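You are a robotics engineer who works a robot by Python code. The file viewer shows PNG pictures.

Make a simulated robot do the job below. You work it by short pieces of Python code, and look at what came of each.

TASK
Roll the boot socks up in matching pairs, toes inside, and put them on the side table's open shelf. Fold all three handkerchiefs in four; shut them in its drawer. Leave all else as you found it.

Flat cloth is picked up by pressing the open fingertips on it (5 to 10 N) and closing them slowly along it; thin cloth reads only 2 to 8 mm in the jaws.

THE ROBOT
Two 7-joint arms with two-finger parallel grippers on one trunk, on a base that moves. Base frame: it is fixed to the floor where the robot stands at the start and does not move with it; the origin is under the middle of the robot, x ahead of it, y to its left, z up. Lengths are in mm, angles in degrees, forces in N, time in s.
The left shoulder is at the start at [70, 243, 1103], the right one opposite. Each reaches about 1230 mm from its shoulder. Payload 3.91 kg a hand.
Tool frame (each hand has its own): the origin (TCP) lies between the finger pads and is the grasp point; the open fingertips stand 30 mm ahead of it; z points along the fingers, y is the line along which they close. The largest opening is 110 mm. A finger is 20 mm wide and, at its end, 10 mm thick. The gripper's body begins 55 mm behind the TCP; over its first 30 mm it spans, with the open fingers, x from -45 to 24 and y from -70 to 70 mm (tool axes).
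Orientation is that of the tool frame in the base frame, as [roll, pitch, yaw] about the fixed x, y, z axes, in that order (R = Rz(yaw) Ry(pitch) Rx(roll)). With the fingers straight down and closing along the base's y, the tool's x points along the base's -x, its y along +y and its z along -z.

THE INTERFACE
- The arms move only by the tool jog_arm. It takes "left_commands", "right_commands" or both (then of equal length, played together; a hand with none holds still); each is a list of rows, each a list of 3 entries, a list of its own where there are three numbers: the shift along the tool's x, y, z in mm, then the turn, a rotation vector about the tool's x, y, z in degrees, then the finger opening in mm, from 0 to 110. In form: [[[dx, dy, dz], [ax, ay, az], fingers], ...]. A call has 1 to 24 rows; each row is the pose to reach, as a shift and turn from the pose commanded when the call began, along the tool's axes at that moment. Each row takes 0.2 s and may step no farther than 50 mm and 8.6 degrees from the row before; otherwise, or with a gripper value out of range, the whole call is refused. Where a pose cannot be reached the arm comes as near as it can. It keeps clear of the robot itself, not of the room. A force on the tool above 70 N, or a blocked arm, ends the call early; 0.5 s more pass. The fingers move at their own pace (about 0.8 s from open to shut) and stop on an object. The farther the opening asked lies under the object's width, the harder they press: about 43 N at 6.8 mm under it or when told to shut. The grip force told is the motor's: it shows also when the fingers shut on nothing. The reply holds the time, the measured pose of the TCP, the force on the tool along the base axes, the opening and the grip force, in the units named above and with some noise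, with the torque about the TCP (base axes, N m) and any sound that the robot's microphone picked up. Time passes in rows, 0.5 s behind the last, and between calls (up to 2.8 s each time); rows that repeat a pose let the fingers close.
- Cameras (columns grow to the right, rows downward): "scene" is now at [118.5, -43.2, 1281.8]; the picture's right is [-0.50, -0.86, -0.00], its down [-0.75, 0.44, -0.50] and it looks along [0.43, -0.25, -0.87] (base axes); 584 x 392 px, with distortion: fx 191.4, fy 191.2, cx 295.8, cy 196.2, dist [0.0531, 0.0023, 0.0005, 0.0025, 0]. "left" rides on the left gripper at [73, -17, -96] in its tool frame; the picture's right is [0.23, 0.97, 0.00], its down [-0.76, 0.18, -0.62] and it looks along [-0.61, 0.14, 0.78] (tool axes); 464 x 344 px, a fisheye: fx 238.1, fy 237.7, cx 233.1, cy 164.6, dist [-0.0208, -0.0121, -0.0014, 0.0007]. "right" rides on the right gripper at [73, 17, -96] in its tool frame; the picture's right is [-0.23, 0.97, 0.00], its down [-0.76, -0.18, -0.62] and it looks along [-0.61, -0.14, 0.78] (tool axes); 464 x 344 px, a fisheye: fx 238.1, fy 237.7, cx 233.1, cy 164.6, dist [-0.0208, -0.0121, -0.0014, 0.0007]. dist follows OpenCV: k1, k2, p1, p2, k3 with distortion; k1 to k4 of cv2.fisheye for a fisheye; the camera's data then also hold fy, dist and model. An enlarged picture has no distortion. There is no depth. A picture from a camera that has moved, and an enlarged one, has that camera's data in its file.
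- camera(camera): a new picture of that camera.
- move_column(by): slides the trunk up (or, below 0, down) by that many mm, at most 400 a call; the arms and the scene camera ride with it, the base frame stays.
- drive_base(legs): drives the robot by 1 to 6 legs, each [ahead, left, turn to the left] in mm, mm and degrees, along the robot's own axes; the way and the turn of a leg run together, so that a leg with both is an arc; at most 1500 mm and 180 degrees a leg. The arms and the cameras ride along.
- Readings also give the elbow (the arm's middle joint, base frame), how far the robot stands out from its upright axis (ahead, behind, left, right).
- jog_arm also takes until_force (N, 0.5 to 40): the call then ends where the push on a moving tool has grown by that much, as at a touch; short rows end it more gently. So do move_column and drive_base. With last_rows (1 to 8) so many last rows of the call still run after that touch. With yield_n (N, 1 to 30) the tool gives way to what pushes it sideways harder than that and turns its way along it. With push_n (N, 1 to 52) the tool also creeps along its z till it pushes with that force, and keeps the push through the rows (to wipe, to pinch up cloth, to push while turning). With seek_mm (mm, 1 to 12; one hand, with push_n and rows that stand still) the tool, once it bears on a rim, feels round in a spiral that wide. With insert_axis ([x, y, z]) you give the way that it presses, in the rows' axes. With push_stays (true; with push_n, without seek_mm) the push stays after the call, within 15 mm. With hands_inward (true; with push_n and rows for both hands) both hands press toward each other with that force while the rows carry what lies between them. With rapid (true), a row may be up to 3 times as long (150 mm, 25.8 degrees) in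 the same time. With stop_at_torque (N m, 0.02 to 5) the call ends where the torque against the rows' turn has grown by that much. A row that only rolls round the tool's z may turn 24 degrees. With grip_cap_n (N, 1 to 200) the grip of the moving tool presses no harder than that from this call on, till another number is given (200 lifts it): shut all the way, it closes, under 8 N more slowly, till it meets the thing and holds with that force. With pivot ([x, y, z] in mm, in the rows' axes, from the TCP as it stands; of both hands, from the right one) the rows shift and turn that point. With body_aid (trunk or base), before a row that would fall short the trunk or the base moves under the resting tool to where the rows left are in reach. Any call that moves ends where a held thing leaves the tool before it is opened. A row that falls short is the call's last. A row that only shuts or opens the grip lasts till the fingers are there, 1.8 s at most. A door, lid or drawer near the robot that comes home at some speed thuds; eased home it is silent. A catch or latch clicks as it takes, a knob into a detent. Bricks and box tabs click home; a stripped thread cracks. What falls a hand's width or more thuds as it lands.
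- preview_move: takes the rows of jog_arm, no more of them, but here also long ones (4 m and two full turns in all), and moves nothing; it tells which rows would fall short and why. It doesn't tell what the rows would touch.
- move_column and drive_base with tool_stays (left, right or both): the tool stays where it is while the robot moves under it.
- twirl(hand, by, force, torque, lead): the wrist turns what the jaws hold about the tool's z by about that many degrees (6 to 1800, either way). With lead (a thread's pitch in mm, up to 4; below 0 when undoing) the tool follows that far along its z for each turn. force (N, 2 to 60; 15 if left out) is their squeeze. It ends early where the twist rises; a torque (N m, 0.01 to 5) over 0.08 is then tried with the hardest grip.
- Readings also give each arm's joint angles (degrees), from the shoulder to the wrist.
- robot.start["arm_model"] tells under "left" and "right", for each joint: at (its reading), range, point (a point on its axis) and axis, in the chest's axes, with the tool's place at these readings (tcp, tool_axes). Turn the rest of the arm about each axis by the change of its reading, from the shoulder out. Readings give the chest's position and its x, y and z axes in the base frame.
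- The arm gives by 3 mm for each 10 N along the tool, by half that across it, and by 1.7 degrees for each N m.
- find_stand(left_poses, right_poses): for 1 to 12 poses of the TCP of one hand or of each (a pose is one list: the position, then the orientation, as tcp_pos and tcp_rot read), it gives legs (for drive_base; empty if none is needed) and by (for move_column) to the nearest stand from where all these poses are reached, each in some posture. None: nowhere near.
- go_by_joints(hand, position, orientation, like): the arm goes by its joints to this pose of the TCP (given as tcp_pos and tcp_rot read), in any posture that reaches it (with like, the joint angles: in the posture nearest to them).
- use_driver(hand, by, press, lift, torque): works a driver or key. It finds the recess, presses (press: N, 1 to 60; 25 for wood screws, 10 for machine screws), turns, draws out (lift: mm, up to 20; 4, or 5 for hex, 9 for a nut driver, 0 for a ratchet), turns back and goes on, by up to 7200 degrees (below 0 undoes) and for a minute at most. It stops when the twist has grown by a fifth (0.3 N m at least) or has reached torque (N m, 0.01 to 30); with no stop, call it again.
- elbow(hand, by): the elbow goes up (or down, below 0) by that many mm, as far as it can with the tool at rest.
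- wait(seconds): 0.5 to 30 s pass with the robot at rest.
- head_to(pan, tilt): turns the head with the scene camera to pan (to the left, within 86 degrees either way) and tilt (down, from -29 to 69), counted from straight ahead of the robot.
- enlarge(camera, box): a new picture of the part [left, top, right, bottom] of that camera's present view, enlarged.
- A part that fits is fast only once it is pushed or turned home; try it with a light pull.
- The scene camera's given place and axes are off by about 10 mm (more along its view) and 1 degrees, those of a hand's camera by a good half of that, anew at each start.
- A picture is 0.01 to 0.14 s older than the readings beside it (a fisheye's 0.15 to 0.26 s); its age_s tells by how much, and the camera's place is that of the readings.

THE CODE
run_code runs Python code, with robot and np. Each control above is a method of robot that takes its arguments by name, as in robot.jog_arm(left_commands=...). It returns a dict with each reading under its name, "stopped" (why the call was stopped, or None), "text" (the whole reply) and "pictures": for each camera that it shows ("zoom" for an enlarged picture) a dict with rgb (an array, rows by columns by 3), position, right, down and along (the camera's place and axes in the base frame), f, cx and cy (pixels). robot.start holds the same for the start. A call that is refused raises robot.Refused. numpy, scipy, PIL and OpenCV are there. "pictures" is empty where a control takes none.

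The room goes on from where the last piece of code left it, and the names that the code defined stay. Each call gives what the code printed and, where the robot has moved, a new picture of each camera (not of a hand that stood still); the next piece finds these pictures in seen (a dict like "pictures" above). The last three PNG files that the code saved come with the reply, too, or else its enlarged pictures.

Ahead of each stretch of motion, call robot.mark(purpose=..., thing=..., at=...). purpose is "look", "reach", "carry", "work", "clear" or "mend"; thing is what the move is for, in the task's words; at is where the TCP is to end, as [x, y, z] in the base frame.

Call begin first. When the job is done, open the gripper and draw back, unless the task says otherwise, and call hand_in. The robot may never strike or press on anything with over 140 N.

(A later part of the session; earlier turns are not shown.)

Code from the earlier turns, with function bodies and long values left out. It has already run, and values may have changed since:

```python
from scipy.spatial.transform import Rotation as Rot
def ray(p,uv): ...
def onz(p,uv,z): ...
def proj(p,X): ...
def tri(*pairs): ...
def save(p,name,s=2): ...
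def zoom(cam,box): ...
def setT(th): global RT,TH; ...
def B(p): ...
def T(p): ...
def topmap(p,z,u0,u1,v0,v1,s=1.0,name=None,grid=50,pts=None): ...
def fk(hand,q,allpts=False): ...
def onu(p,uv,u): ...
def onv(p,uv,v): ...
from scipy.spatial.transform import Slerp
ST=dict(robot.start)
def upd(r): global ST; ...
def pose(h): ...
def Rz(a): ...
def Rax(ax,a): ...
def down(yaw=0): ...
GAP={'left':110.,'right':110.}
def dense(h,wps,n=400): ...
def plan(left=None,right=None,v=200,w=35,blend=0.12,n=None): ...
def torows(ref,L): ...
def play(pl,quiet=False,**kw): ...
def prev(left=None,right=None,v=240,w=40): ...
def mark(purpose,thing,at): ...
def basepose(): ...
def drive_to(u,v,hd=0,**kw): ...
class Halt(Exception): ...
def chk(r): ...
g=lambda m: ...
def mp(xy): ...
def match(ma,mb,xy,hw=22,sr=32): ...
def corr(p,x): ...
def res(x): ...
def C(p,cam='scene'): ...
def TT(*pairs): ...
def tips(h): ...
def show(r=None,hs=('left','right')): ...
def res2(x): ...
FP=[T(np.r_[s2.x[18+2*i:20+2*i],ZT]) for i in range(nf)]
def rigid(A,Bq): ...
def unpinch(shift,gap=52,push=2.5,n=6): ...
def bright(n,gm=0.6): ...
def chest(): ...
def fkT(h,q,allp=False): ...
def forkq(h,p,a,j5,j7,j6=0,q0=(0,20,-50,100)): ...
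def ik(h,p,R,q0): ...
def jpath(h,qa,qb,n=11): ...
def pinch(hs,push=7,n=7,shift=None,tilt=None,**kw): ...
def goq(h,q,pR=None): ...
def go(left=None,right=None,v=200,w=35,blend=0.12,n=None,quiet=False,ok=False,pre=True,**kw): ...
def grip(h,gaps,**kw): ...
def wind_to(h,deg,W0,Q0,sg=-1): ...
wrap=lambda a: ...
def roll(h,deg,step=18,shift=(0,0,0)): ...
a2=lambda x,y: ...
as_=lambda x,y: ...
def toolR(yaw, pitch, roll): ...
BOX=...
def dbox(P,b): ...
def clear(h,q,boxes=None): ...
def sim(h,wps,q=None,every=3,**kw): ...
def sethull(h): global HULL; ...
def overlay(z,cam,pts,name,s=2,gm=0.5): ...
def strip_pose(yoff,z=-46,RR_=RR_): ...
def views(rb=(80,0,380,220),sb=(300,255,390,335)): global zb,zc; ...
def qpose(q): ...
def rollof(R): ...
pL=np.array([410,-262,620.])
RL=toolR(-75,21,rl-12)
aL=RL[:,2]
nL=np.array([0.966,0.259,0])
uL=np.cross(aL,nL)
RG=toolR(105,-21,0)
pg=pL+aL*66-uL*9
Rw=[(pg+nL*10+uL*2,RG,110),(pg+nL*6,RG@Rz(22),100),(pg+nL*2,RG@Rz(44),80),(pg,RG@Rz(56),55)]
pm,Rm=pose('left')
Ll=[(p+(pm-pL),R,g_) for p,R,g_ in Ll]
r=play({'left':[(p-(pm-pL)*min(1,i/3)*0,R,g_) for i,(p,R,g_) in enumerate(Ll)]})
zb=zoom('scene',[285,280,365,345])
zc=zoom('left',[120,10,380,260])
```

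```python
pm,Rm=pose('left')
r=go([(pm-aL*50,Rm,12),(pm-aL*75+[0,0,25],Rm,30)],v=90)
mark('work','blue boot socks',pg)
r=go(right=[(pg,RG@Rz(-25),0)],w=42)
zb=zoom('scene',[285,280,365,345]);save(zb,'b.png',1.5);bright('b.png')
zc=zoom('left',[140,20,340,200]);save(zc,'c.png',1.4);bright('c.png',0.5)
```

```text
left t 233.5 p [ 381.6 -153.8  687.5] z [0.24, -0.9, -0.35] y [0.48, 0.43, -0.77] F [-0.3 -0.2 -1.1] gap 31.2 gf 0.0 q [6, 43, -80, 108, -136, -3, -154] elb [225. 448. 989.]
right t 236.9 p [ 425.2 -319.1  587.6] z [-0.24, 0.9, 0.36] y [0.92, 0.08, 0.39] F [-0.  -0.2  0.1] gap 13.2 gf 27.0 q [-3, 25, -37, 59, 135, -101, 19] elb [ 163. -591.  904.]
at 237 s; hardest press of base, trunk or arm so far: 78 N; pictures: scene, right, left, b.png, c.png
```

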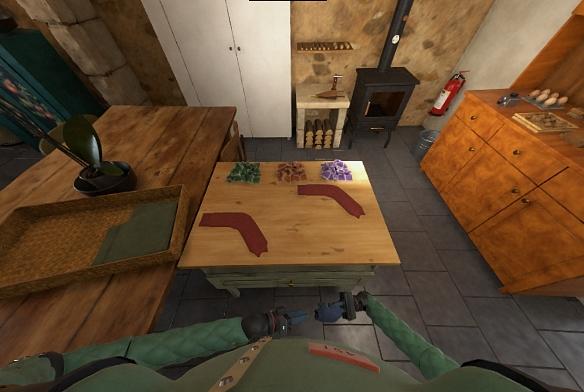

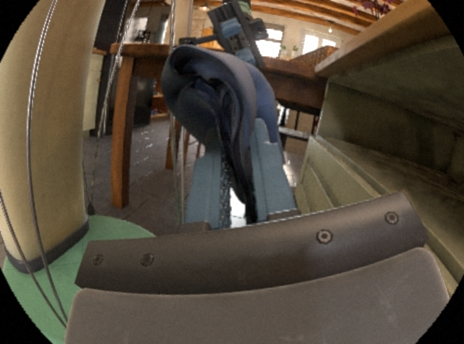

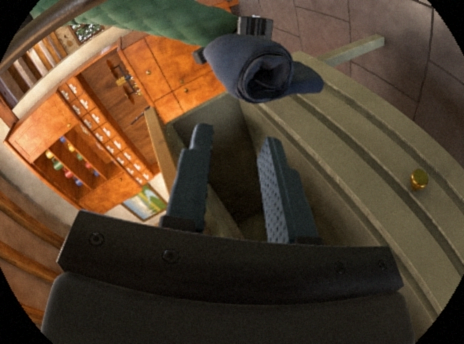

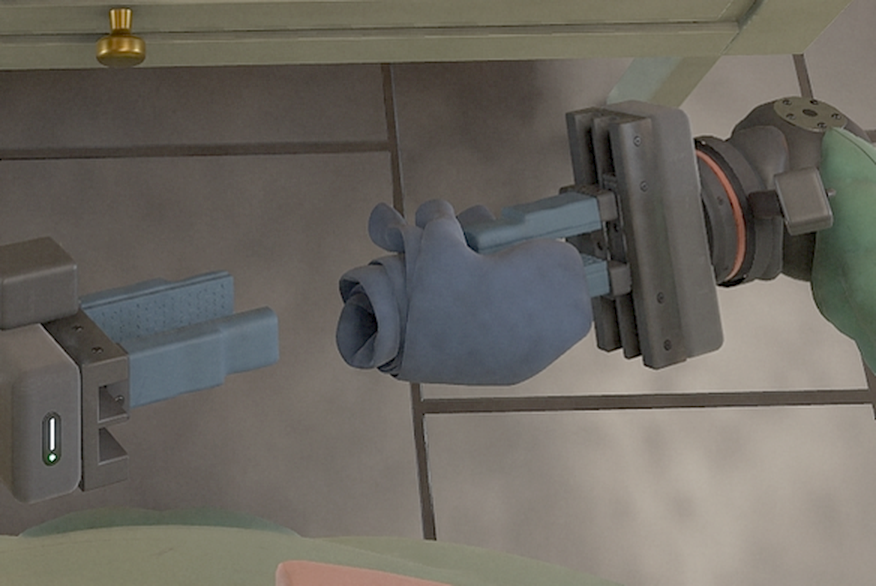

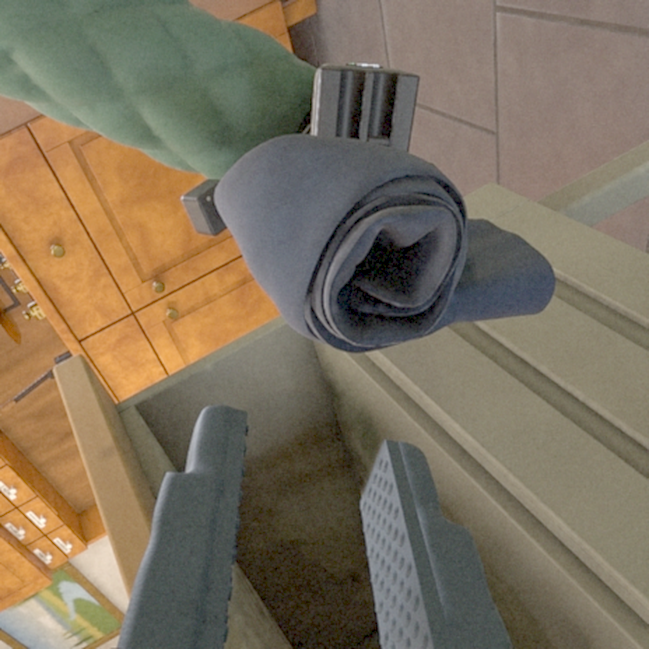

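```python
sethull('left')
pm,Rm=pose('left')
Lw=[([390,-90,830],Rm,40),([430,-40,960],Rm,50)]
q1=sim('left',Lw)
qA=ik('left',np.array([760,262,900]),down(0),[25,35,-45,95,45,-95,25]);print(qA)
for t in np.linspace(0,1,11):
    q=q1*(1-t)+qA*t;c,pts=clear('left',q);print(round(t,1),fkT('left',q)[0].round(),pts[3].round(),c)
sethull('right')
RS=toolR(42,12,-25)
Rw=[([450,-230,612],toolR(75,0,-25),0),([500,-130,612],RS),([600,-135,604],RS),([690,-165,600],RS)]
q=sim('right',Rw)
```

```text
0 [ 382. -150.  696.] [6, 44, -79, 109, -136, -2, -154] elb [224. 454. 989.] [(76, 'fore', 'dining'), (136, 'hand', 'top')] err 0.0
3 [ 388. -108.  790.] [2, 52, -71, 122, -135, 4, -153] elb [ 198.  508. 1038.] [(121, 'fore', 'dining'), (121, 'hand', 'top')] err 0.0
6 [409. -66. 893.] [1, 60, -65, 133, -133, 9, -149] elb [ 198.  557. 1100.] [(136, 'hand', 'top'), (177, 'fore', 'basket')] err 0.0
9 [430. -40. 960.] [4, 66, -62, 139, -130, 11, -146] elb [ 213.  586. 1149.] [(178, 'hand', 'top'), (195, 'fore', 'basket')] err 0.0
[ 19.5  50.2 -31.4 106.2  52.4 -94.7  32.9]
0.0 [430. -40. 960.] [ 213.  586. 1149.] [(178, 'hand', 'top'), (195, 'fore', 'basket')]
0.1 [495. -36. 986.] [ 222.  579. 1139.] [(158, 'hand', 'top'), (172, 'fore', 'basket')]
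0.2 [ 570.  -14. 1007.] [ 232.  572. 1129.] [(153, 'fore', 'basket'), (158, 'hand', 'top')]
0.3 [ 648.   26. 1019.] [ 242.  565. 1119.] [(139, 'fore', 'basket'), (181, 'hand', 'top')]
0.4 [ 718.   80. 1017.] [ 253.  558. 1111.] [(130, 'fore', 'basket'), (185, 'wrist', 'basket')]
0.5 [ 771.  140. 1001.] [ 264.  550. 1103.] [(128, 'fore', 'basket'), (168, 'hand', 'top')]
0.6 [804. 197. 973.] [ 276.  542. 1095.] [(126, 'hand', 'basket'), (130, 'fore', 'basket')]
0.7 [815. 241. 940.] [ 288.  534. 1088.] [(107, 'hand', 'basket'), (132, 'hand', 'top')]
0.8 [807. 266. 911.] [ 300.  526. 1082.] [(90, 'hand', 'basket'), (128, 'hand', 'top')]
0.9 [786. 271. 896.] [ 312.  517. 1076.] [(92, 'hand', 'basket'), (141, 'fore', 'basket')]
1.0 [760. 262. 900.] [ 325.  509. 1071.] [(87, 'hand', 'basket'), (142, 'fore', 'basket')]
0 [ 426. -315.  589.] [-4, 25, -37, 60, 135, -100, 19] elb [ 161. -588.  906.] [(68, 'wrist', 'case'), (69, 'hand', 'case')] err 0.0
3 [ 439. -271.  601.] [-11, 26, -32, 73, 134, -77, 22] elb [  98. -595.  914.] [(86, 'hand', 'case'), (102, 'wrist', 'case')] err 0.0
6 [ 455. -221.  611.] [-18, 23, -28, 84, 130, -53, 23] elb [  37. -573.  917.] [(103, 'hand', 'case'), (107, 'hand', 'top')] err 0.0
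9 [ 483. -164.  612.] [-23, 15, -25, 89, 128, -32, 23] elb [  -7. -503.  907.] [(96, 'hand', 'top'), (106, 'hand', 'case')] err 0.0
12 [ 546. -132.  608.] [-20, 9, -25, 87, 126, -20, 24] elb [  12. -446.  890.] [(72, 'hand', 'top'), (74, 'hand', 'case')] err 0.0
15 [ 656. -154.  602.] [-9, 10, -26, 80, 127, -20, 29] elb [ 112. -458.  872.] [(10, 'hand', 'case'), (17, 'hand', 'top')] err 0.0
17 [ 690. -165.  600.] [-6, 11, -26, 77, 127, -21, 30] elb [ 142. -462.  870.] [(5, 'hand', 'case'), (19, 'hand', 'top')] err 0.0
at 237 s; hardest press of base, trunk or arm so far: 78 N; pictures: none, as the robot has not moved
```

```python
mark('carry','blue boot socks',[690,-165,600])
Lw=[([390,-85,830],Rm,40),([410,-55,900],Rm,50)]
r=go(Lw,Rw[:2],v=160,w=40)
r=go(right=Rw[2:],v=100)
zc=zoom('right',[100,20,380,240]);save(zc,'c.png',1.4);bright('c.png',0.45)
```

```text
left t 241.4 p [408.7 -54.5 899.5] z [0.24, -0.91, -0.35] y [0.48, 0.42, -0.77] F [-0.3 -0.2 -1.1] gap 51.2 gf 0.1 q [3, 62, -66, 134, -133, 7, -149] elb [ 202.  565. 1121.]
right t 241.4 p [ 499.6 -129.2  611.5] z [0.73, 0.65, -0.21] y [0.67, -0.62, 0.42] F [-0.1 -0.4 -0.1] gap 13.0 gf 26.2 q [-25, 8, -24, 90, 127, -21, 20] elb [ -30. -444.  902.]
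right t 244.4 p [ 690.8 -164.6  600. ] z [0.73, 0.65, -0.21] y [0.67, -0.61, 0.42] F [ 0.  -0.3  0.1] gap 13.0 gf 25.7 q [-6, 12, -28, 77, 130, -20, 28] elb [ 145. -474.  870.]
at 244 s; hardest press of base, trunk or arm so far: 78 N; pictures: scene, right, left, c.png
```

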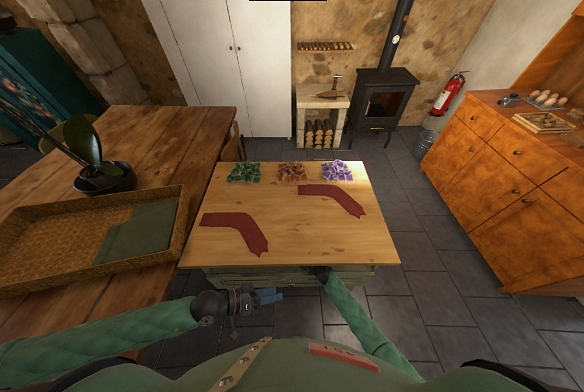

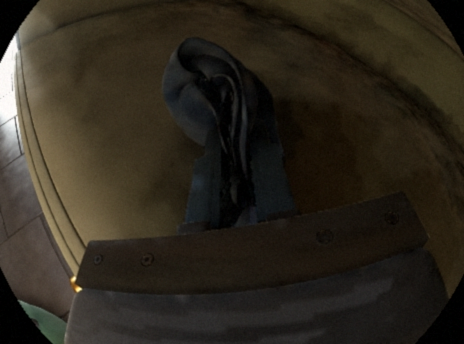

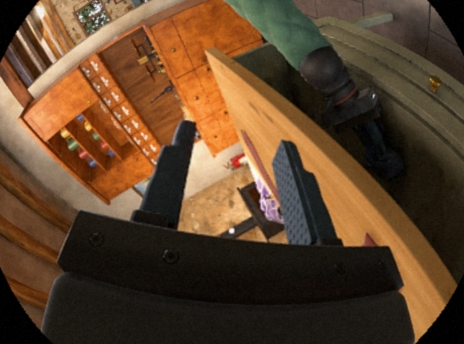

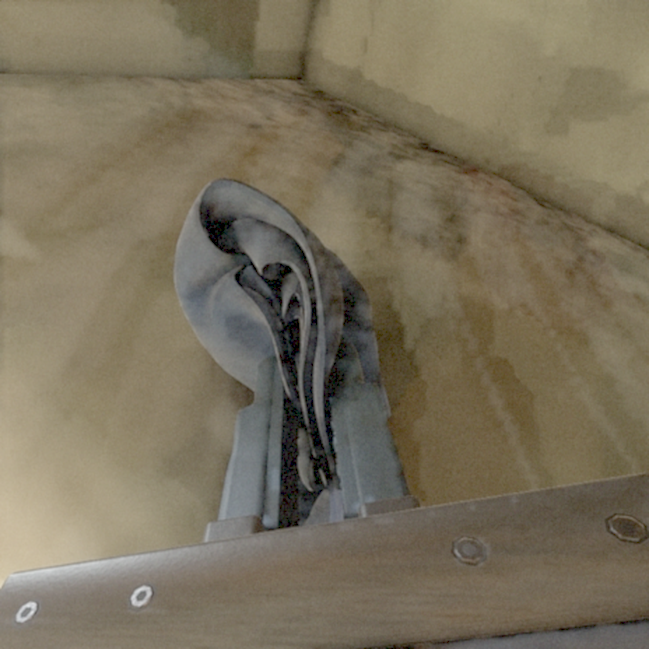

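```python
RS2=toolR(42,13,22);rt=np.array([0.669,-0.743,0])
p=np.array([691,-165,600.])+rt*22+[0,0,-3]
r=go(right=[(p,RS2,0)],v=40,w=35)
mark('clear','blue boot socks',p-RS2[:,2]*110)
L=[(p,RS2,g_) for g_ in (25,40,52,52)]+[(p-RS2[:,2]*d+[0,0,-0.12*d],RS2,52) for d in (6,18,34,52,68,78,82)]
r=play({'right':L});chk(r)
zc=zoom('right',[120,0,360,190]);save(zc,'c.png',1.6);bright('c.png',0.45)
```

```text
right t 246.4 p [ 705.7 -181.   597. ] z [0.72, 0.65, -0.23] y [0.56, -0.74, -0.36] F [ 0.  -0.3  0.4] gap 12.0 gf 42.7 q [-2, 15, -32, 76, 138, -18, 72] elb [ 172. -506.  877.]
right t 249.2 p [ 646.  -235.3  605.7] z [0.72, 0.65, -0.23] y [0.56, -0.75, -0.37] F [-0.  -0.2  0.2] gap 51.9 gf 0.1 q [-10, 20, -29, 83, 138, -19, 72] elb [ 108. -545.  891.]
at 249 s; hardest press of base, trunk or arm so far: 78 N; pictures: scene, right, c.png
```

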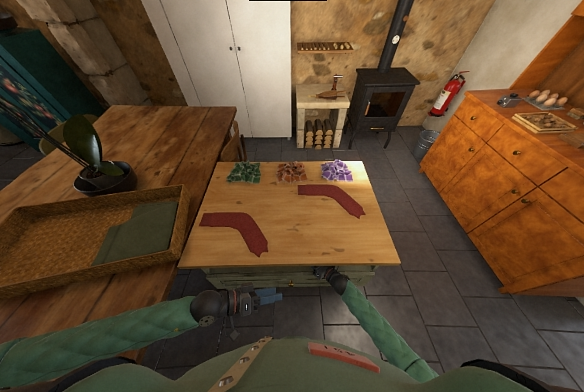

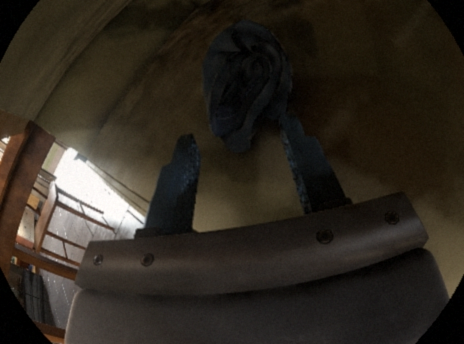

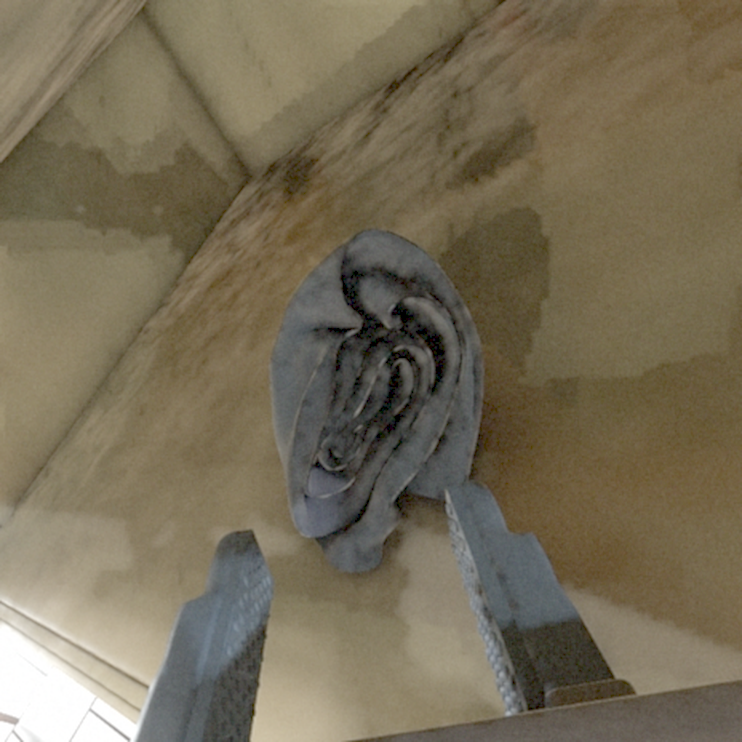

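```python
angR,fR=rigid([FP[20],FP[21],FP[22]],[FP[17],FP[18],FP[19]]);print(angR)
dA=np.array([0.825,0.565]);tipA=(FP[21][:2]+FP[22][:2])/2
gR=tipA+115*dA;gL=np.array([785,291.]);print(gR)
sethull('left')
q1=np.array(ST['left_joint angles'])
qA=ik('left',np.r_[gL,880],down(0),[25,35,-45,95,45,-95,25]);print(qA)
for t in np.linspace(0,1,11):
    q=q1*(1-t)+qA*t;c,pts=clear('left',q);print(round(t,1),fkT('left',q)[0].round(),pts[3].round(),c)
sethull('right')
p,R=pose('right')
mid=Slerp([0,1],Rot.from_matrix(np.array([toolR(45,25,22),down(-55)])))(0.6).as_matrix()
Rw=[([530,-310,615],toolR(45,14,22),45),([450,-300,700],toolR(45,25,22),40),([470,-200,900],mid,40),([600,-20,900],down(-55),40),(np.r_[gR,845],down(-55),40)]
q=sim('right',Rw,w=40)
```

```text
-0.2451934988778716
[692.6  65.5]
[ 20.9  49.7 -31.8 100.6  52.3 -92.4  29. ]
0.0 [407. -52. 901.] [ 203.  571. 1118.] [(142, 'hand', 'top'), (178, 'fore', 'basket')]
0.1 [482. -42. 922.] [ 215.  565. 1110.] [(109, 'hand', 'top'), (147, 'fore', 'basket')]
0.2 [566. -15. 940.] [ 227.  559. 1103.] [(94, 'hand', 'top'), (121, 'fore', 'basket')]
0.3 [650.  31. 950.] [ 239.  553. 1097.] [(101, 'fore', 'basket'), (113, 'hand', 'top')]
0.4 [723.  90. 950.] [ 252.  547. 1091.] [(90, 'fore', 'basket'), (128, 'hand', 'top')]
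0.5 [779. 156. 939.] [ 265.  540. 1086.] [(90, 'fore', 'basket'), (115, 'hand', 'top')]
0.6 [813. 218. 918.] [ 279.  534. 1082.] [(85, 'hand', 'basket'), (92, 'hand', 'top')]
0.7 [825. 266. 895.] [ 292.  527. 1078.] [(69, 'hand', 'basket'), (87, 'hand', 'top')]
0.8 [820. 293. 875.] [ 306.  521. 1075.] [(55, 'hand', 'basket'), (94, 'hand', 'top')]
0.9 [805. 300. 868.] [ 320.  514. 1073.] [(65, 'hand', 'basket'), (116, 'hand', 'top')]
1.0 [785. 291. 880.] [ 334.  507. 1071.] [(65, 'hand', 'basket'), (135, 'fore', 'basket')]
0 [ 638. -240.  606.] [-10, 20, -28, 83, 139, -20, 72] elb [ 104. -545.  895.] [(16, 'hand', 'case'), (23, 'hand', 'top')] err 0.0
3 [ 550. -295.  617.] [-19, 26, -25, 90, 140, -22, 71] elb [  31. -597.  930.] [(24, 'hand', 'top'), (56, 'hand', 'case')] err 0.0
6 [ 469. -301.  683.] [-25, 40, -34, 107, 139, -5, 77] elb [  12. -704. 1004.] [(76, 'hand', 'top'), (150, 'wrist', 'top')] err 0.0
9 [ 455. -273.  754.] [2, 57, -69, 120, 155, 16, 65] elb [ 187. -812. 1087.] [(60, 'hand', 'top'), (148, 'wrist', 'top')] err 0.0
12 [ 462. -239.  822.] [60, 52, -127, 130, 164, 32, 68] elb [ 456. -789. 1213.] [(79, 'hand', 'top'), (173, 'wrist', 'top')] err 0.0
15 [ 472. -203.  885.] [83, 36, -147, 134, 164, 36, 71] elb [ 605. -681. 1323.] [(130, 'hand', 'top'), (211, 'wrist', 'top')] err 12.0
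18 [ 525. -124.  900.] [93, 20, -147, 125, 164, 20, 75] elb [ 680. -544. 1401.] [(120, 'hand', 'top'), (196, 'wrist', 'top')] err 22.0
21 [591. -34. 897.] [81, 15, -119, 115, 67, -63, 165] elb [ 686. -485. 1305.] [(170, 'hand', 'top'), (252, 'wrist', 'top')] err 0.0
24 [667.  42. 860.] [79, 6, -118, 97, 74, -63, 153] elb [ 693. -400. 1284.] [(135, 'hand', 'top'), (215, 'wrist', 'top')] err 0.0
26 [693.  65. 845.] [77, 3, -117, 91, 75, -63, 149] elb [ 691. -376. 1271.] [(120, 'hand', 'top'), (192, 'hand', 'basket')] err 0.0
at 249 s; hardest press of base, trunk or arm so far: 78 N; pictures: none, as the robot has not moved
```

```python
print(BOX)
print(show())
```

```text
{'top': ([551, -597, 750], [1245, 362, 780]), 'case': ([590, -571, 330], [1230, 330, 554]), 'sideL': ([597, 310, 554], [1230, 330, 750]), 'sideR': ([605, -571, 554], [1230, -553, 750]), 'dining': ([-900, 368, 715], [2000, 1400, 775]), 'basket': ([480, 350, 775], [950, 1200, 870])}
left t 249.2 p [408.7 -54.5 899.5] z [0.24, -0.91, -0.35] y [0.48, 0.42, -0.77] F [-0.1 -0.1 -1.1] gap 51.2 gf 0.1 q [3, 62, -66, 134, -133, 7, -149] elb [ 202.  566. 1122.]
right t 249.2 p [ 646.  -235.3  605.7] z [0.72, 0.65, -0.23] y [0.56, -0.75, -0.37] F [-0.  -0.2  0.2] gap 51.9 gf 0.1 q [-10, 20, -29, 83, 138, -19, 72] elb [ 108. -545.  891.]
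None
at 249 s; hardest press of base, trunk or arm so far: 78 N; pictures: none, as the robot has not moved
```

```python
p=robot.camera(camera='scene')['pictures']['scene']
save(p,'s.png',2)
```

```text
at 249 s; hardest press of base, trunk or arm so far: 78 N; pictures: s.png
```

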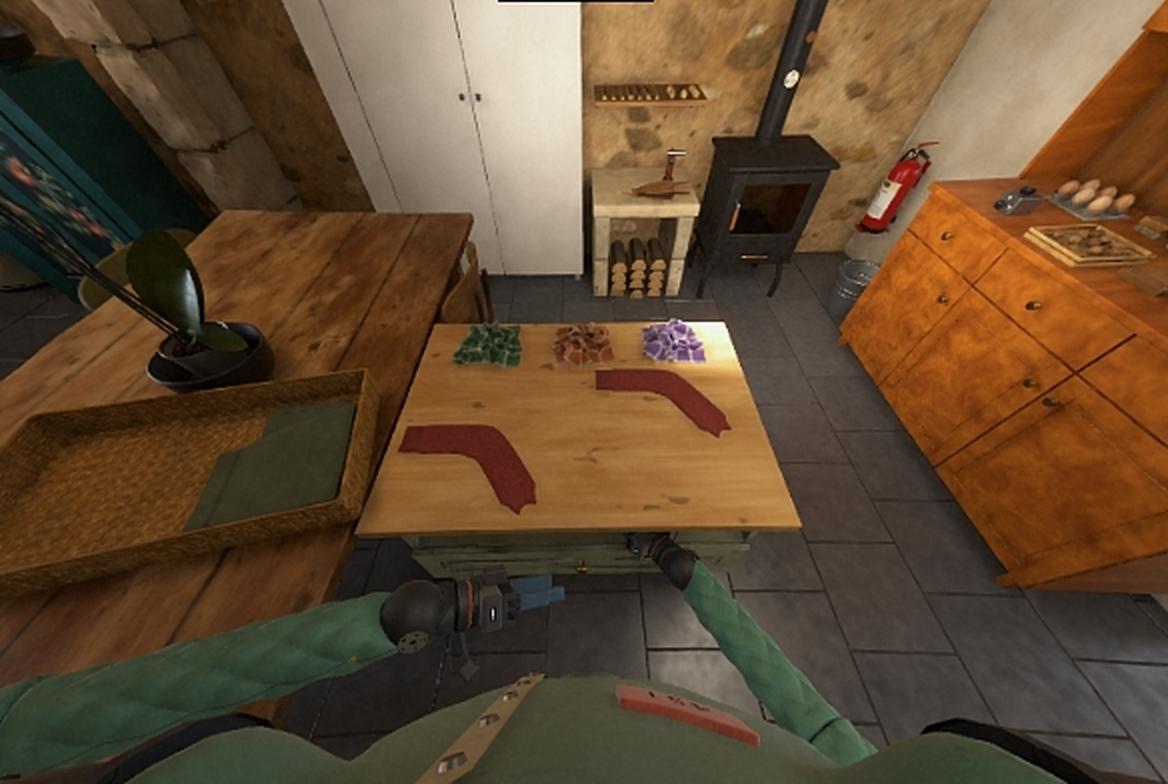

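```python
sethull('right')
print(gL,gR,dA,angR)
qx=sim('right',[(np.array([530,-310,615.]),toolR(45,12,12),45),(np.array([450,-340,700.]),toolR(55,12,0),40),(np.array([450,-330,860.]),toolR(55,20,0),40)])
qB=ik('right',np.r_[gR[:2],880],down(-55),[25,15,-50,100,35,-100,105]);print(qB.round(),fkT('right',qB)[0].round())
jpath('right',qx,qB)
for t in np.linspace(0,1,11): print(clear('right',qx*(1-t)+qB*t)[0])
```

```text
[785. 291.] [692.6  65.5] [0.8 0.6] -0.2451934988778716
0 [ 638. -240.  606.] [-10, 20, -28, 83, 139, -20, 71] elb [ 103. -544.  895.] [(16, 'hand', 'case'), (23, 'hand', 'top')] err 0.0
3 [ 551. -295.  616.] [-20, 23, -22, 89, 137, -26, 63] elb [  25. -578.  924.] [(23, 'hand', 'top'), (51, 'hand', 'case')] err 0.0
6 [ 472. -332.  680.] [-29, 32, -20, 101, 134, -30, 57] elb [ -32. -649.  982.] [(66, 'hand', 'top'), (140, 'wrist', 'top')] err 0.0
9 [ 450. -335.  785.] [-32, 46, -24, 117, 130, -17, 66] elb [ -15. -751. 1061.] [(78, 'hand', 'top'), (159, 'wrist', 'top')] err 0.0
12 [ 450. -330.  860.] [-26, 59, -34, 128, 131, -2, 73] elb [  60. -830. 1132.] [(108, 'hand', 'top'), (195, 'wrist', 'top')] err 0.0
[  29.    0.  -57.   94.   26. -108.  117.] [693.  65. 880.]
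0.0 tcp [ 450. -330.  860.] z [0.54, 0.77, -0.34] low [ 392. -375.  837.] umax 482.0 wrist [ 348. -476.  925.] elb [  60. -830. 1132.]
0.1 tcp [ 462. -282.  855.] z [0.43, 0.86, -0.26] low [ 414. -334.  824.] umax 503.0 wrist [ 381. -446.  904.] elb [  71. -797. 1080.]
0.2 tcp [ 472. -232.  845.] z [0.29, 0.93, -0.23] low [ 437. -292.  811.] umax 525.0 wrist [ 418. -409.  889.] elb [  91. -760. 1032.]
0.3 tcp [ 483. -183.  831.] z [0.13, 0.96, -0.26] low [ 460. -249.  798.] umax 548.0 wrist [ 458. -365.  880.] elb [ 121. -718.  989.]
0.4 tcp [ 497. -136.  816.] z [-0.02, 0.94, -0.34] low [ 488. -207.  788.] umax 573.0 wrist [ 501. -315.  879.] elb [ 159. -673.  954.]
0.5 tcp [517. -93. 801.] z [-0.14, 0.88, -0.46] low [ 519. -168.  783.] umax 605.0 wrist [ 544. -260.  888.] elb [ 203. -625.  927.]
0.6 tcp [543. -54. 792.] z [-0.22, 0.77, -0.6] low [ 556. -130.  787.] umax 638.0 wrist [ 585. -200.  906.] elb [ 252. -573.  909.]
0.7 tcp [577. -19. 792.] z [-0.24, 0.62, -0.75] low [596. -93. 802.] umax 672.0 wrist [ 622. -136.  934.] elb [ 303. -520.  902.]
0.8 tcp [615.  11. 805.] z [-0.21, 0.43, -0.88] low [636. -58. 832.] umax 706.0 wrist [654. -70. 972.] elb [ 354. -465.  906.]
0.9 tcp [656.  39. 833.] z [-0.12, 0.22, -0.97] low [673. -22. 877.] umax 738.0 wrist [ 678.   -3. 1017.] elb [ 403. -409.  920.]
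1.0 tcp [693.  65. 880.] z [-0.0, 0.0, -1.0] low [736. 125. 935.] umax 765.0 wrist [ 693.   66. 1070.] elb [ 449. -353.  944.]
[(108, 'hand', 'top'), (195, 'wrist', 'top')]
[(85, 'hand', 'top'), (156, 'wrist', 'top')]
[(66, 'hand', 'top'), (117, 'wrist', 'top')]
[(53, 'hand', 'top'), (81, 'wrist', 'top')]
[(27, 'hand', 'top'), (56, 'wrist', 'top')]
[(13, 'hand', 'top'), (53, 'wrist', 'top')]
[(7, 'hand', 'top'), (71, 'wrist', 'top')]
[(22, 'hand', 'top'), (86, 'fore', 'top')]
[(52, 'hand', 'top'), (97, 'fore', 'top')]
[(97, 'hand', 'top'), (106, 'fore', 'top')]
[(131, 'upper', 'top'), (133, 'fore', 'top')]
at 249 s; hardest press of base, trunk or arm so far: 78 N; pictures: none, as the robot has not moved
```

```python
mark('reach','red sock (cuff)',(785,291,880))
GAP['left']=50
r=goq('left',qA)
mark('clear','blue sock roll',(455,-290,960))
r=go(right=[(np.array([530,-310,615.]),toolR(45,12,12),45),(np.array([450,-340,700.]),toolR(55,12,0),40),(np.array([445,-320,850.]),toolR(62,14,0),40),(np.array([470,-270,960.]),toolR(72,14,0),40)])
qx=np.array(ST['right_joint angles'],float)
sethull('right')
jpath('right',qx,qB)
for t in np.linspace(0,1,11): print(clear('right',qx*(1-t)+qB*t)[0])
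```

```text
left t 254.8 p [784.5 290.5 880. ] z [0.0, 0.0, -1.0] y [-0.0, 1.0, 0.0] F [-0.1  0.2 -0.2] gap 51.2 gf 0.0 q [20, 50, -31, 102, 52, -92, 29] elb [ 327.  505. 1076.]
right t 258.5 p [ 469.3 -272.1  960.4] z [0.3, 0.92, -0.24] y [0.95, -0.31, -0.0] F [ 0.2 -0.6  0.5] gap 40.0 gf 0.0 q [-6, 65, -48, 135, 116, -10, 94] elb [ 160. -860. 1149.]
0.0 tcp [ 467. -269.  962.] z [0.3, 0.92, -0.24] low [ 425. -327.  932.] umax 519.0 wrist [ 410. -444. 1009.] elb [ 164. -856. 1153.]
0.1 tcp [ 476. -235.  939.] z [0.18, 0.95, -0.25] low [ 446. -298.  908.] umax 536.0 wrist [ 442. -415.  986.] elb [ 177. -825. 1101.]
0.2 tcp [ 488. -199.  913.] z [0.06, 0.95, -0.29] low [ 469. -268.  883.] umax 557.0 wrist [ 476. -381.  969.] elb [ 197. -788. 1053.]
0.3 tcp [ 504. -164.  886.] z [-0.04, 0.93, -0.37] low [ 495. -237.  861.] umax 581.0 wrist [ 511. -340.  957.] elb [ 222. -745. 1012.]
0.4 tcp [ 524. -129.  860.] z [-0.12, 0.87, -0.48] low [ 525. -204.  843.] umax 609.0 wrist [ 546. -294.  951.] elb [ 251. -698.  977.]
0.5 tcp [548. -95. 838.] z [-0.17, 0.78, -0.6] low [ 557. -171.  832.] umax 638.0 wrist [ 580. -243.  952.] elb [ 284. -647.  950.]
0.6 tcp [577. -61. 823.] z [-0.18, 0.67, -0.72] low [ 591. -137.  830.] umax 668.0 wrist [ 612. -188.  961.] elb [ 319. -593.  932.]
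0.7 tcp [608. -29. 818.] z [-0.17, 0.52, -0.83] low [ 575. -113.  838.] umax 697.0 wrist [ 641. -129.  977.] elb [ 354. -536.  922.]
0.8 tcp [640.   2. 825.] z [-0.13, 0.36, -0.92] low [606. -78. 858.] umax 724.0 wrist [ 665.  -66. 1001.] elb [ 389. -476.  920.]
0.9 tcp [670.  33. 845.] z [-0.07, 0.18, -0.98] low [633. -39. 890.] umax 748.0 wrist [ 683.   -2. 1032.] elb [ 422. -416.  928.]
1.0 tcp [694.  64. 879.] z [-0.0, 0.0, -1.0] low [767.  83. 934.] umax 767.0 wrist [ 695.   64. 1069.] elb [ 451. -355.  943.]
[(174, 'hand', 'top'), (214, 'wrist', 'top')]
[(145, 'hand', 'top'), (179, 'wrist', 'top')]
[(117, 'hand', 'top'), (148, 'wrist', 'top')]
[(91, 'hand', 'top'), (126, 'wrist', 'top')]
[(68, 'hand', 'top'), (116, 'wrist', 'top')]
[(52, 'hand', 'top'), (117, 'fore', 'top')]
[(50, 'hand', 'top'), (113, 'fore', 'top')]
[(58, 'hand', 'top'), (109, 'fore', 'top')]
[(78, 'hand', 'top'), (107, 'fore', 'top')]
[(110, 'hand', 'top'), (112, 'fore', 'top')]
[(129, 'upper', 'top'), (132, 'fore', 'top')]
at 258 s; hardest press of base, trunk or arm so far: 78 N; pictures: scene, right, left
```

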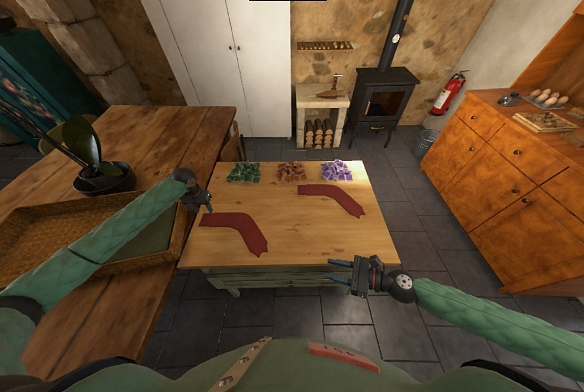

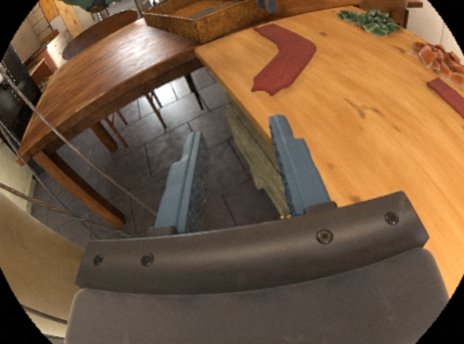

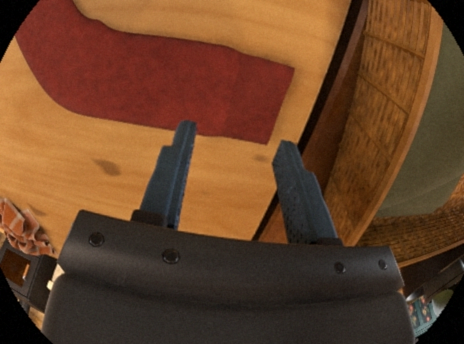

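```python
p0=pose('right')[0];p1=np.r_[gR[:2],860]
wps=[]
for t in (0.2,0.4,0.6,0.8,1.0):
    P,R=fkT('right',qx*(1-t)+qB*t)
    P=P.copy();P[2]=p0[2]*(1-t**2)+p1[2]*t**2
    if t==1: P,R=p1,down(-55)
    wps.append((P,R,40))
q=sim('right',wps)
print(prev(right=wps))
```

```text
0 [ 471. -266.  960.] [-4, 64, -48, 134, 116, -12, 94] elb [ 168. -853. 1147.] [(169, 'hand', 'top'), (208, 'wrist', 'top')] err 0.0
3 [ 492. -195.  955.] [13, 57, -60, 131, 95, -24, 108] elb [ 253. -813. 1096.] [(157, 'hand', 'top'), (190, 'wrist', 'top')] err 0.0
6 [ 531. -121.  941.] [26, 45, -66, 126, 79, -43, 119] elb [ 354. -740. 1049.] [(149, 'hand', 'top'), (205, 'wrist', 'top')] err 0.0
9 [586. -53. 920.] [38, 33, -72, 118, 68, -62, 126] elb [ 462. -646. 1038.] [(151, 'hand', 'top'), (200, 'fore', 'top')] err 0.0
12 [644.   8. 892.] [47, 21, -79, 107, 60, -77, 132] elb [ 548. -540. 1055.] [(148, 'hand', 'top'), (213, 'fore', 'top')] err 0.0
15 [689.  61. 863.] [52, 10, -86, 94, 53, -88, 137] elb [ 595. -435. 1077.] [(136, 'hand', 'top'), (208, 'hand', 'basket')] err 0.0
16 [693.  65. 860.] [53, 8, -86, 93, 53, -89, 138] elb [ 598. -425. 1079.] [(135, 'hand', 'top'), (199, 'hand', 'basket')] err 0.0
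every row is in reach
None
at 258 s; hardest press of base, trunk or arm so far: 78 N; pictures: scene
```

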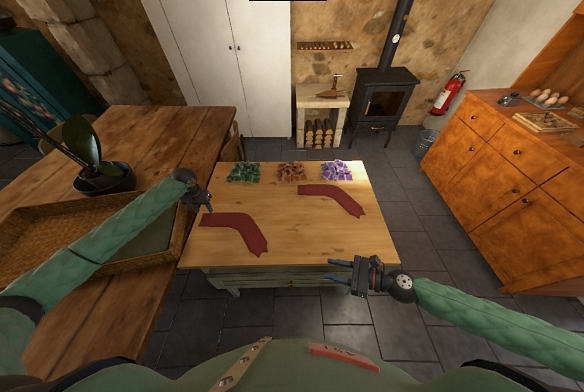

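```python
mark('reach','red sock',np.r_[gR[:2],814])
wps[-1]=(np.r_[gR[:2],840],down(-55),40)
pl0=pose('left')[0]
wl=[(np.r_[gL[:2],880-40*t],down(0),50-10*t) for t in (0.2,0.4,0.6,0.8,1.0)]
r=go(left=wl,right=wps)
zl=zoom('left',[100,0,380,200]);zr=zoom('right',[60,0,400,240])
overlay(zl,'left',[np.r_[gL[:2],782],(822.9,331.6,782)],'a.png',1.2)
overlay(zr,'right',[np.r_[gR[:2],782],(585.5,19.1,782),(610.1,-18.1,782)],'b.png',1.2)
ps=robot.camera(camera='scene')['pictures']['scene']
```

```text
left t 263.3 p [785.4 291.7 839.7] z [-0.01, -0.0, -1.0] y [-0.0, 1.0, -0.0] F [0.1 0.2 0. ] gap 39.2 gf 0.1 q [19, 49, -32, 99, 51, -90, 28] elb [ 324.  497. 1065.]
right t 263.3 p [692.2  66.  840.1] z [-0.0, 0.0, -1.0] y [0.82, 0.57, -0.0] F [ 0.2 -0.3  0.6] gap 40.0 gf 0.0 q [54, 9, -89, 92, 54, -86, 139] elb [ 601. -430. 1086.]
at 263 s; hardest press of base, trunk or arm so far: 78 N; pictures: scene, right, left, a.png, b.png
```

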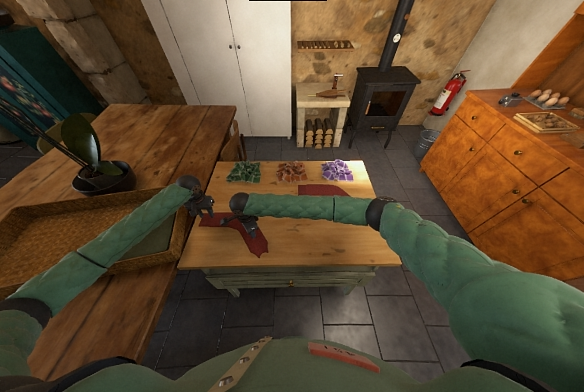

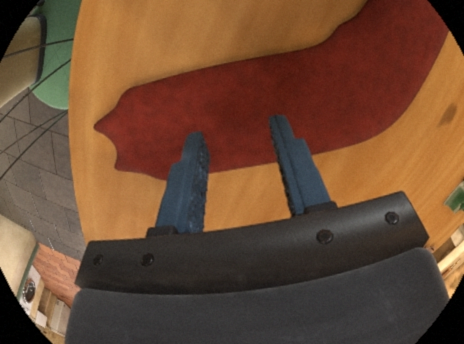

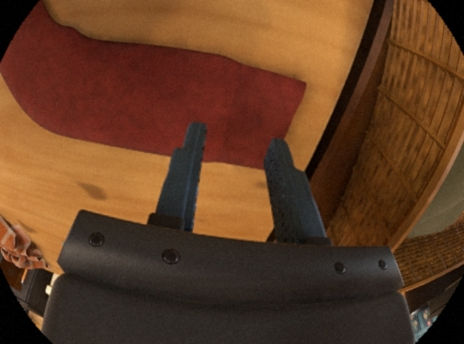

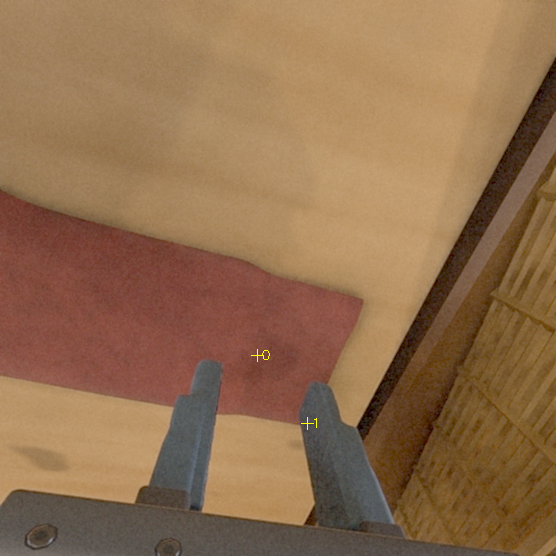

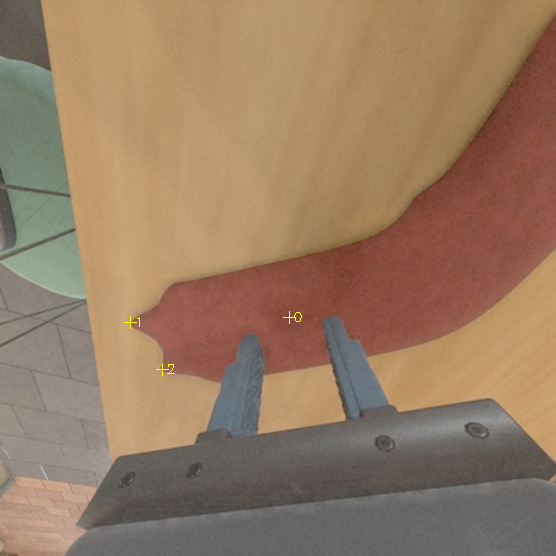

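```python
import linecache
ks=[k for k in linecache.cache if not k.endswith('.py') or 'site-packages' not in k and '/lib/' not in k]
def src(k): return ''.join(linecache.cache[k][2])
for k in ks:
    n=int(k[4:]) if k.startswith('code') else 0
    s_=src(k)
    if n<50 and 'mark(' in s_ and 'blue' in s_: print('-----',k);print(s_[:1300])
```

```text
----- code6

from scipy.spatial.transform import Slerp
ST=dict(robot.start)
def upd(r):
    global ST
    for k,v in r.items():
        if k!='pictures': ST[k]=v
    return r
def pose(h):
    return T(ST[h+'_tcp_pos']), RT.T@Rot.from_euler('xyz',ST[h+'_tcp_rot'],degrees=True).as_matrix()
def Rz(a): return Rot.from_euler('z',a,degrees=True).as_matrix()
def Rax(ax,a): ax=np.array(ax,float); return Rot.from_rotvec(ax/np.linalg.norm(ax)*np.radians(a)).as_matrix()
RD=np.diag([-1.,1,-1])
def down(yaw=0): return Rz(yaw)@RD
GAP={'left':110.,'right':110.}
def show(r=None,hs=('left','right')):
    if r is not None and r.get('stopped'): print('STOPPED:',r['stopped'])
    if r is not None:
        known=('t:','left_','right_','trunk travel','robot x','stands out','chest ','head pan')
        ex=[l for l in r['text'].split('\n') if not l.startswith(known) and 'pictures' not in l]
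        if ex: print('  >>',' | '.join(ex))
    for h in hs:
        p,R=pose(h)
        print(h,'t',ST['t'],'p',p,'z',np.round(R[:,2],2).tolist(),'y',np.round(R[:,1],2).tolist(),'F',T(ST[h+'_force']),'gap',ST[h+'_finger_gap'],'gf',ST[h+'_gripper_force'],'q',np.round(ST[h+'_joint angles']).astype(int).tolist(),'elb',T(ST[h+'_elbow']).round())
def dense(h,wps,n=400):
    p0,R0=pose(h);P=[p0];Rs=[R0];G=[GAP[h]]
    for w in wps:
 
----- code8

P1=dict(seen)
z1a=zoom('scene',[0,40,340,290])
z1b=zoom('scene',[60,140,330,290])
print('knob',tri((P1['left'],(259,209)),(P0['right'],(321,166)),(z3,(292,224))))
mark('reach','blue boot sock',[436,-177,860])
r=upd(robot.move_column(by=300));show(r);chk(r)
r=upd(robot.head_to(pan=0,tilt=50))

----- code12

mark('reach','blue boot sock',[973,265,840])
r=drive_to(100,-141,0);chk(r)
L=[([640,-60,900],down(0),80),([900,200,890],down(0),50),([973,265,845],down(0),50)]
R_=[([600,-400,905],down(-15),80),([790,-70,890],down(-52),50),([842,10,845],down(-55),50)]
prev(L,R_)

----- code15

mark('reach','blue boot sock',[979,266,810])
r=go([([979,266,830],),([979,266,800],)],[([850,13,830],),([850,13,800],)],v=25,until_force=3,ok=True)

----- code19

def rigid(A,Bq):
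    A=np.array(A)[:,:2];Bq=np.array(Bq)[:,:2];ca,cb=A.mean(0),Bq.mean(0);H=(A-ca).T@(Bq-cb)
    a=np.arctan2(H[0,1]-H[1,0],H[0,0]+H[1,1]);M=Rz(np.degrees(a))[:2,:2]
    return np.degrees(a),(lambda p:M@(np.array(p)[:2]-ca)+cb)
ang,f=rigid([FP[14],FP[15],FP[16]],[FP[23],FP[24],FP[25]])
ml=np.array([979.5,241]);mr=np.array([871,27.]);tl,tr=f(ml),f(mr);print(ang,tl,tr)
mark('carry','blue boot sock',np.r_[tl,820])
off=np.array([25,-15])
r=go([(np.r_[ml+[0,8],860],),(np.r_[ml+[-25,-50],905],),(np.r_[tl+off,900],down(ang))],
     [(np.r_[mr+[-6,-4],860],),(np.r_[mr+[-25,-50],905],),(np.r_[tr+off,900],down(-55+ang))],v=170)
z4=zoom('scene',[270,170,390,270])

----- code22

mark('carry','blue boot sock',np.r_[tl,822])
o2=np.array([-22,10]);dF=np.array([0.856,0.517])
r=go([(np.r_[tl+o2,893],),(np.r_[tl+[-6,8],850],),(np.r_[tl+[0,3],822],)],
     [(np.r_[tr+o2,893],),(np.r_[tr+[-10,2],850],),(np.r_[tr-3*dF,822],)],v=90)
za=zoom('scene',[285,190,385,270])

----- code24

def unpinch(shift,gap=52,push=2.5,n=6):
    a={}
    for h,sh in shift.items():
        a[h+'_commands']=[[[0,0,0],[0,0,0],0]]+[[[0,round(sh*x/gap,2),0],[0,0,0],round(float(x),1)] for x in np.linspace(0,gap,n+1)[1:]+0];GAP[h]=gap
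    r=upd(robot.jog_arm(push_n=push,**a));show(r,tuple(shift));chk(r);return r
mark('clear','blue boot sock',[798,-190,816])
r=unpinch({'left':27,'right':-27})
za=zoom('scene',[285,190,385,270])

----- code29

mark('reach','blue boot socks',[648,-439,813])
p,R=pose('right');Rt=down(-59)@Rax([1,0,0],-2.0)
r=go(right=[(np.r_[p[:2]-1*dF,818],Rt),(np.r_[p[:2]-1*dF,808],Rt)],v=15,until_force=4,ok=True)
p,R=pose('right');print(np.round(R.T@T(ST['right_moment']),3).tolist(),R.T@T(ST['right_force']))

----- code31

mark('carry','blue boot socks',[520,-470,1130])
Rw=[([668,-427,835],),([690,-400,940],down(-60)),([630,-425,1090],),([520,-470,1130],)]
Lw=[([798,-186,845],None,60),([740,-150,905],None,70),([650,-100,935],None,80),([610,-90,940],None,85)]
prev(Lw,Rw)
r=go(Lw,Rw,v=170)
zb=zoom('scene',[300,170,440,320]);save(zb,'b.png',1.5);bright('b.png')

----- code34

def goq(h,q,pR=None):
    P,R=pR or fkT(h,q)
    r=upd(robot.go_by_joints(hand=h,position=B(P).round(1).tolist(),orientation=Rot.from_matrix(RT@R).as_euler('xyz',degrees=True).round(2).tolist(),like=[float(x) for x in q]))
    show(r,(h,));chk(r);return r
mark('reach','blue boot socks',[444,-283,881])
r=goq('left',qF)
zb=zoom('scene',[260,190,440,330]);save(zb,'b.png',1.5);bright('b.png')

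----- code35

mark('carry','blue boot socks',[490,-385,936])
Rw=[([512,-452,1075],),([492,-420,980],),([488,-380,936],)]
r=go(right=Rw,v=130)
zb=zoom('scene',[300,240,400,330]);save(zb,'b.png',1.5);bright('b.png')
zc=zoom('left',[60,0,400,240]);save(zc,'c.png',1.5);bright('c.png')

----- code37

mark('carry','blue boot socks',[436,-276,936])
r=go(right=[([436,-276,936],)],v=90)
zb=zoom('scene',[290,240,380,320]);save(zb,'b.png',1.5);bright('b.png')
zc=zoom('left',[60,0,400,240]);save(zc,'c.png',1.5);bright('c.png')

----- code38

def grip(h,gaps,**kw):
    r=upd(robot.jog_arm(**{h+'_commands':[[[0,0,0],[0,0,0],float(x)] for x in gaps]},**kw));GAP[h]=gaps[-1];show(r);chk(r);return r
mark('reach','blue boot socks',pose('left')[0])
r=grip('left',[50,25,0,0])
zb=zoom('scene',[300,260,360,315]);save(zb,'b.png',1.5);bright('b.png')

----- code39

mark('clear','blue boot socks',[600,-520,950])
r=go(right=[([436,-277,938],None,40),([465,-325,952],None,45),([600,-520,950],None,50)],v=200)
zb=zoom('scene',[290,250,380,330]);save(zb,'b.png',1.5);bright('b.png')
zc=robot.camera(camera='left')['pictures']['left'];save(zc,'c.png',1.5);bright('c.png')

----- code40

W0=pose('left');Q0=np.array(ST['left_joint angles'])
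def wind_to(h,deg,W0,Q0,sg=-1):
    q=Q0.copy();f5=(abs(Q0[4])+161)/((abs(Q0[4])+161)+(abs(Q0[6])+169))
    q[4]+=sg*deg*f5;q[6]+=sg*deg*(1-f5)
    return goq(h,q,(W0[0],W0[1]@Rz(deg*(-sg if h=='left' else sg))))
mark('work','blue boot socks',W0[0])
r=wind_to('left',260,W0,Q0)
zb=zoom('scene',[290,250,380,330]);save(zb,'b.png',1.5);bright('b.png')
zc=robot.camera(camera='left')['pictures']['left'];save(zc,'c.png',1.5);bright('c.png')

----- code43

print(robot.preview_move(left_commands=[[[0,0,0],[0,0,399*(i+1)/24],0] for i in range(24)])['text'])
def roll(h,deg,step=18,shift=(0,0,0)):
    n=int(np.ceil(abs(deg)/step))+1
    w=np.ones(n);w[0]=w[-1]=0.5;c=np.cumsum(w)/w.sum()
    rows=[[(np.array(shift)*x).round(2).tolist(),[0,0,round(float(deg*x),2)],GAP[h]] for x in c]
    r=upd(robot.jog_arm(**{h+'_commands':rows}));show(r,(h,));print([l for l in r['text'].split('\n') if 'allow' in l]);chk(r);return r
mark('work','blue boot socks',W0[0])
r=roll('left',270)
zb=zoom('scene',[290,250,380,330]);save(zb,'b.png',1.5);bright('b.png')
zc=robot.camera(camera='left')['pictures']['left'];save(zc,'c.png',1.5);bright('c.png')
at 263 s; hardest press of base, trunk or arm so far: 78 N; pictures: none, as the robot has not moved
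```

```python
mark('reach','red boot sock',np.r_[gL[:2],812])
r=go([(np.r_[gL[:2],822],),(np.r_[gL[:2],806],)],[(np.r_[gR[:2],822],),(np.r_[gR[:2],806],)],v=25,until_force=3,ok=True)
r=pinch(('left','right'),push=7,shift={'left':-18,'right':18})
zl=zoom('left',[100,20,380,220]);save(zl,'a.png',1.2);bright('a.png')
zr=zoom('right',[60,20,400,240]);save(zr,'b.png',1.2);bright('b.png')
```

```text
STOPPED: stopped in row 9 (left hand): the force on the tool changed by as much as was asked; the commanded pose now lies on the row's line, as far along as the tool got
left t 265.5 p [785.6 290.4 812.8] z [-0.01, -0.0, -1.0] y [0.0, 1.0, -0.0] F [-0.8 -0.2  2.2] gap 39.2 gf 0.0 q [18, 48, -33, 97, 50, -88, 27] elb [ 323.  489. 1055.]
right t 265.5 p [693.7  65.8 813.2] z [-0.01, 0.0, -1.0] y [0.82, 0.57, -0.0] F [-0.1 -0.3  1.7] gap 40.0 gf 0.1 q [52, 8, -90, 90, 53, -85, 138] elb [ 593. -425. 1074.]
left t 267.7 p [785.1 273.9 812.5] z [-0.0, 0.0, -1.0] y [0.0, 1.0, 0.0] F [-0.4  1.8  5.7] gap 4.1 gf 5.5 q [19, 47, -34, 97, 48, -88, 28] elb [ 327.  482. 1049.]
right t 267.7 p [707.5  76.3 812.7] z [0.0, -0.0, -1.0] y [0.82, 0.57, -0.0] F [-1.2 -1.5  6.2] gap 2.9 gf 42.9 q [53, 7, -89, 87, 53, -85, 136] elb [ 595. -412. 1076.]
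at 268 s; hardest press of base, trunk or arm so far: 78 N; pictures: scene, right, left, a.png, b.png
```

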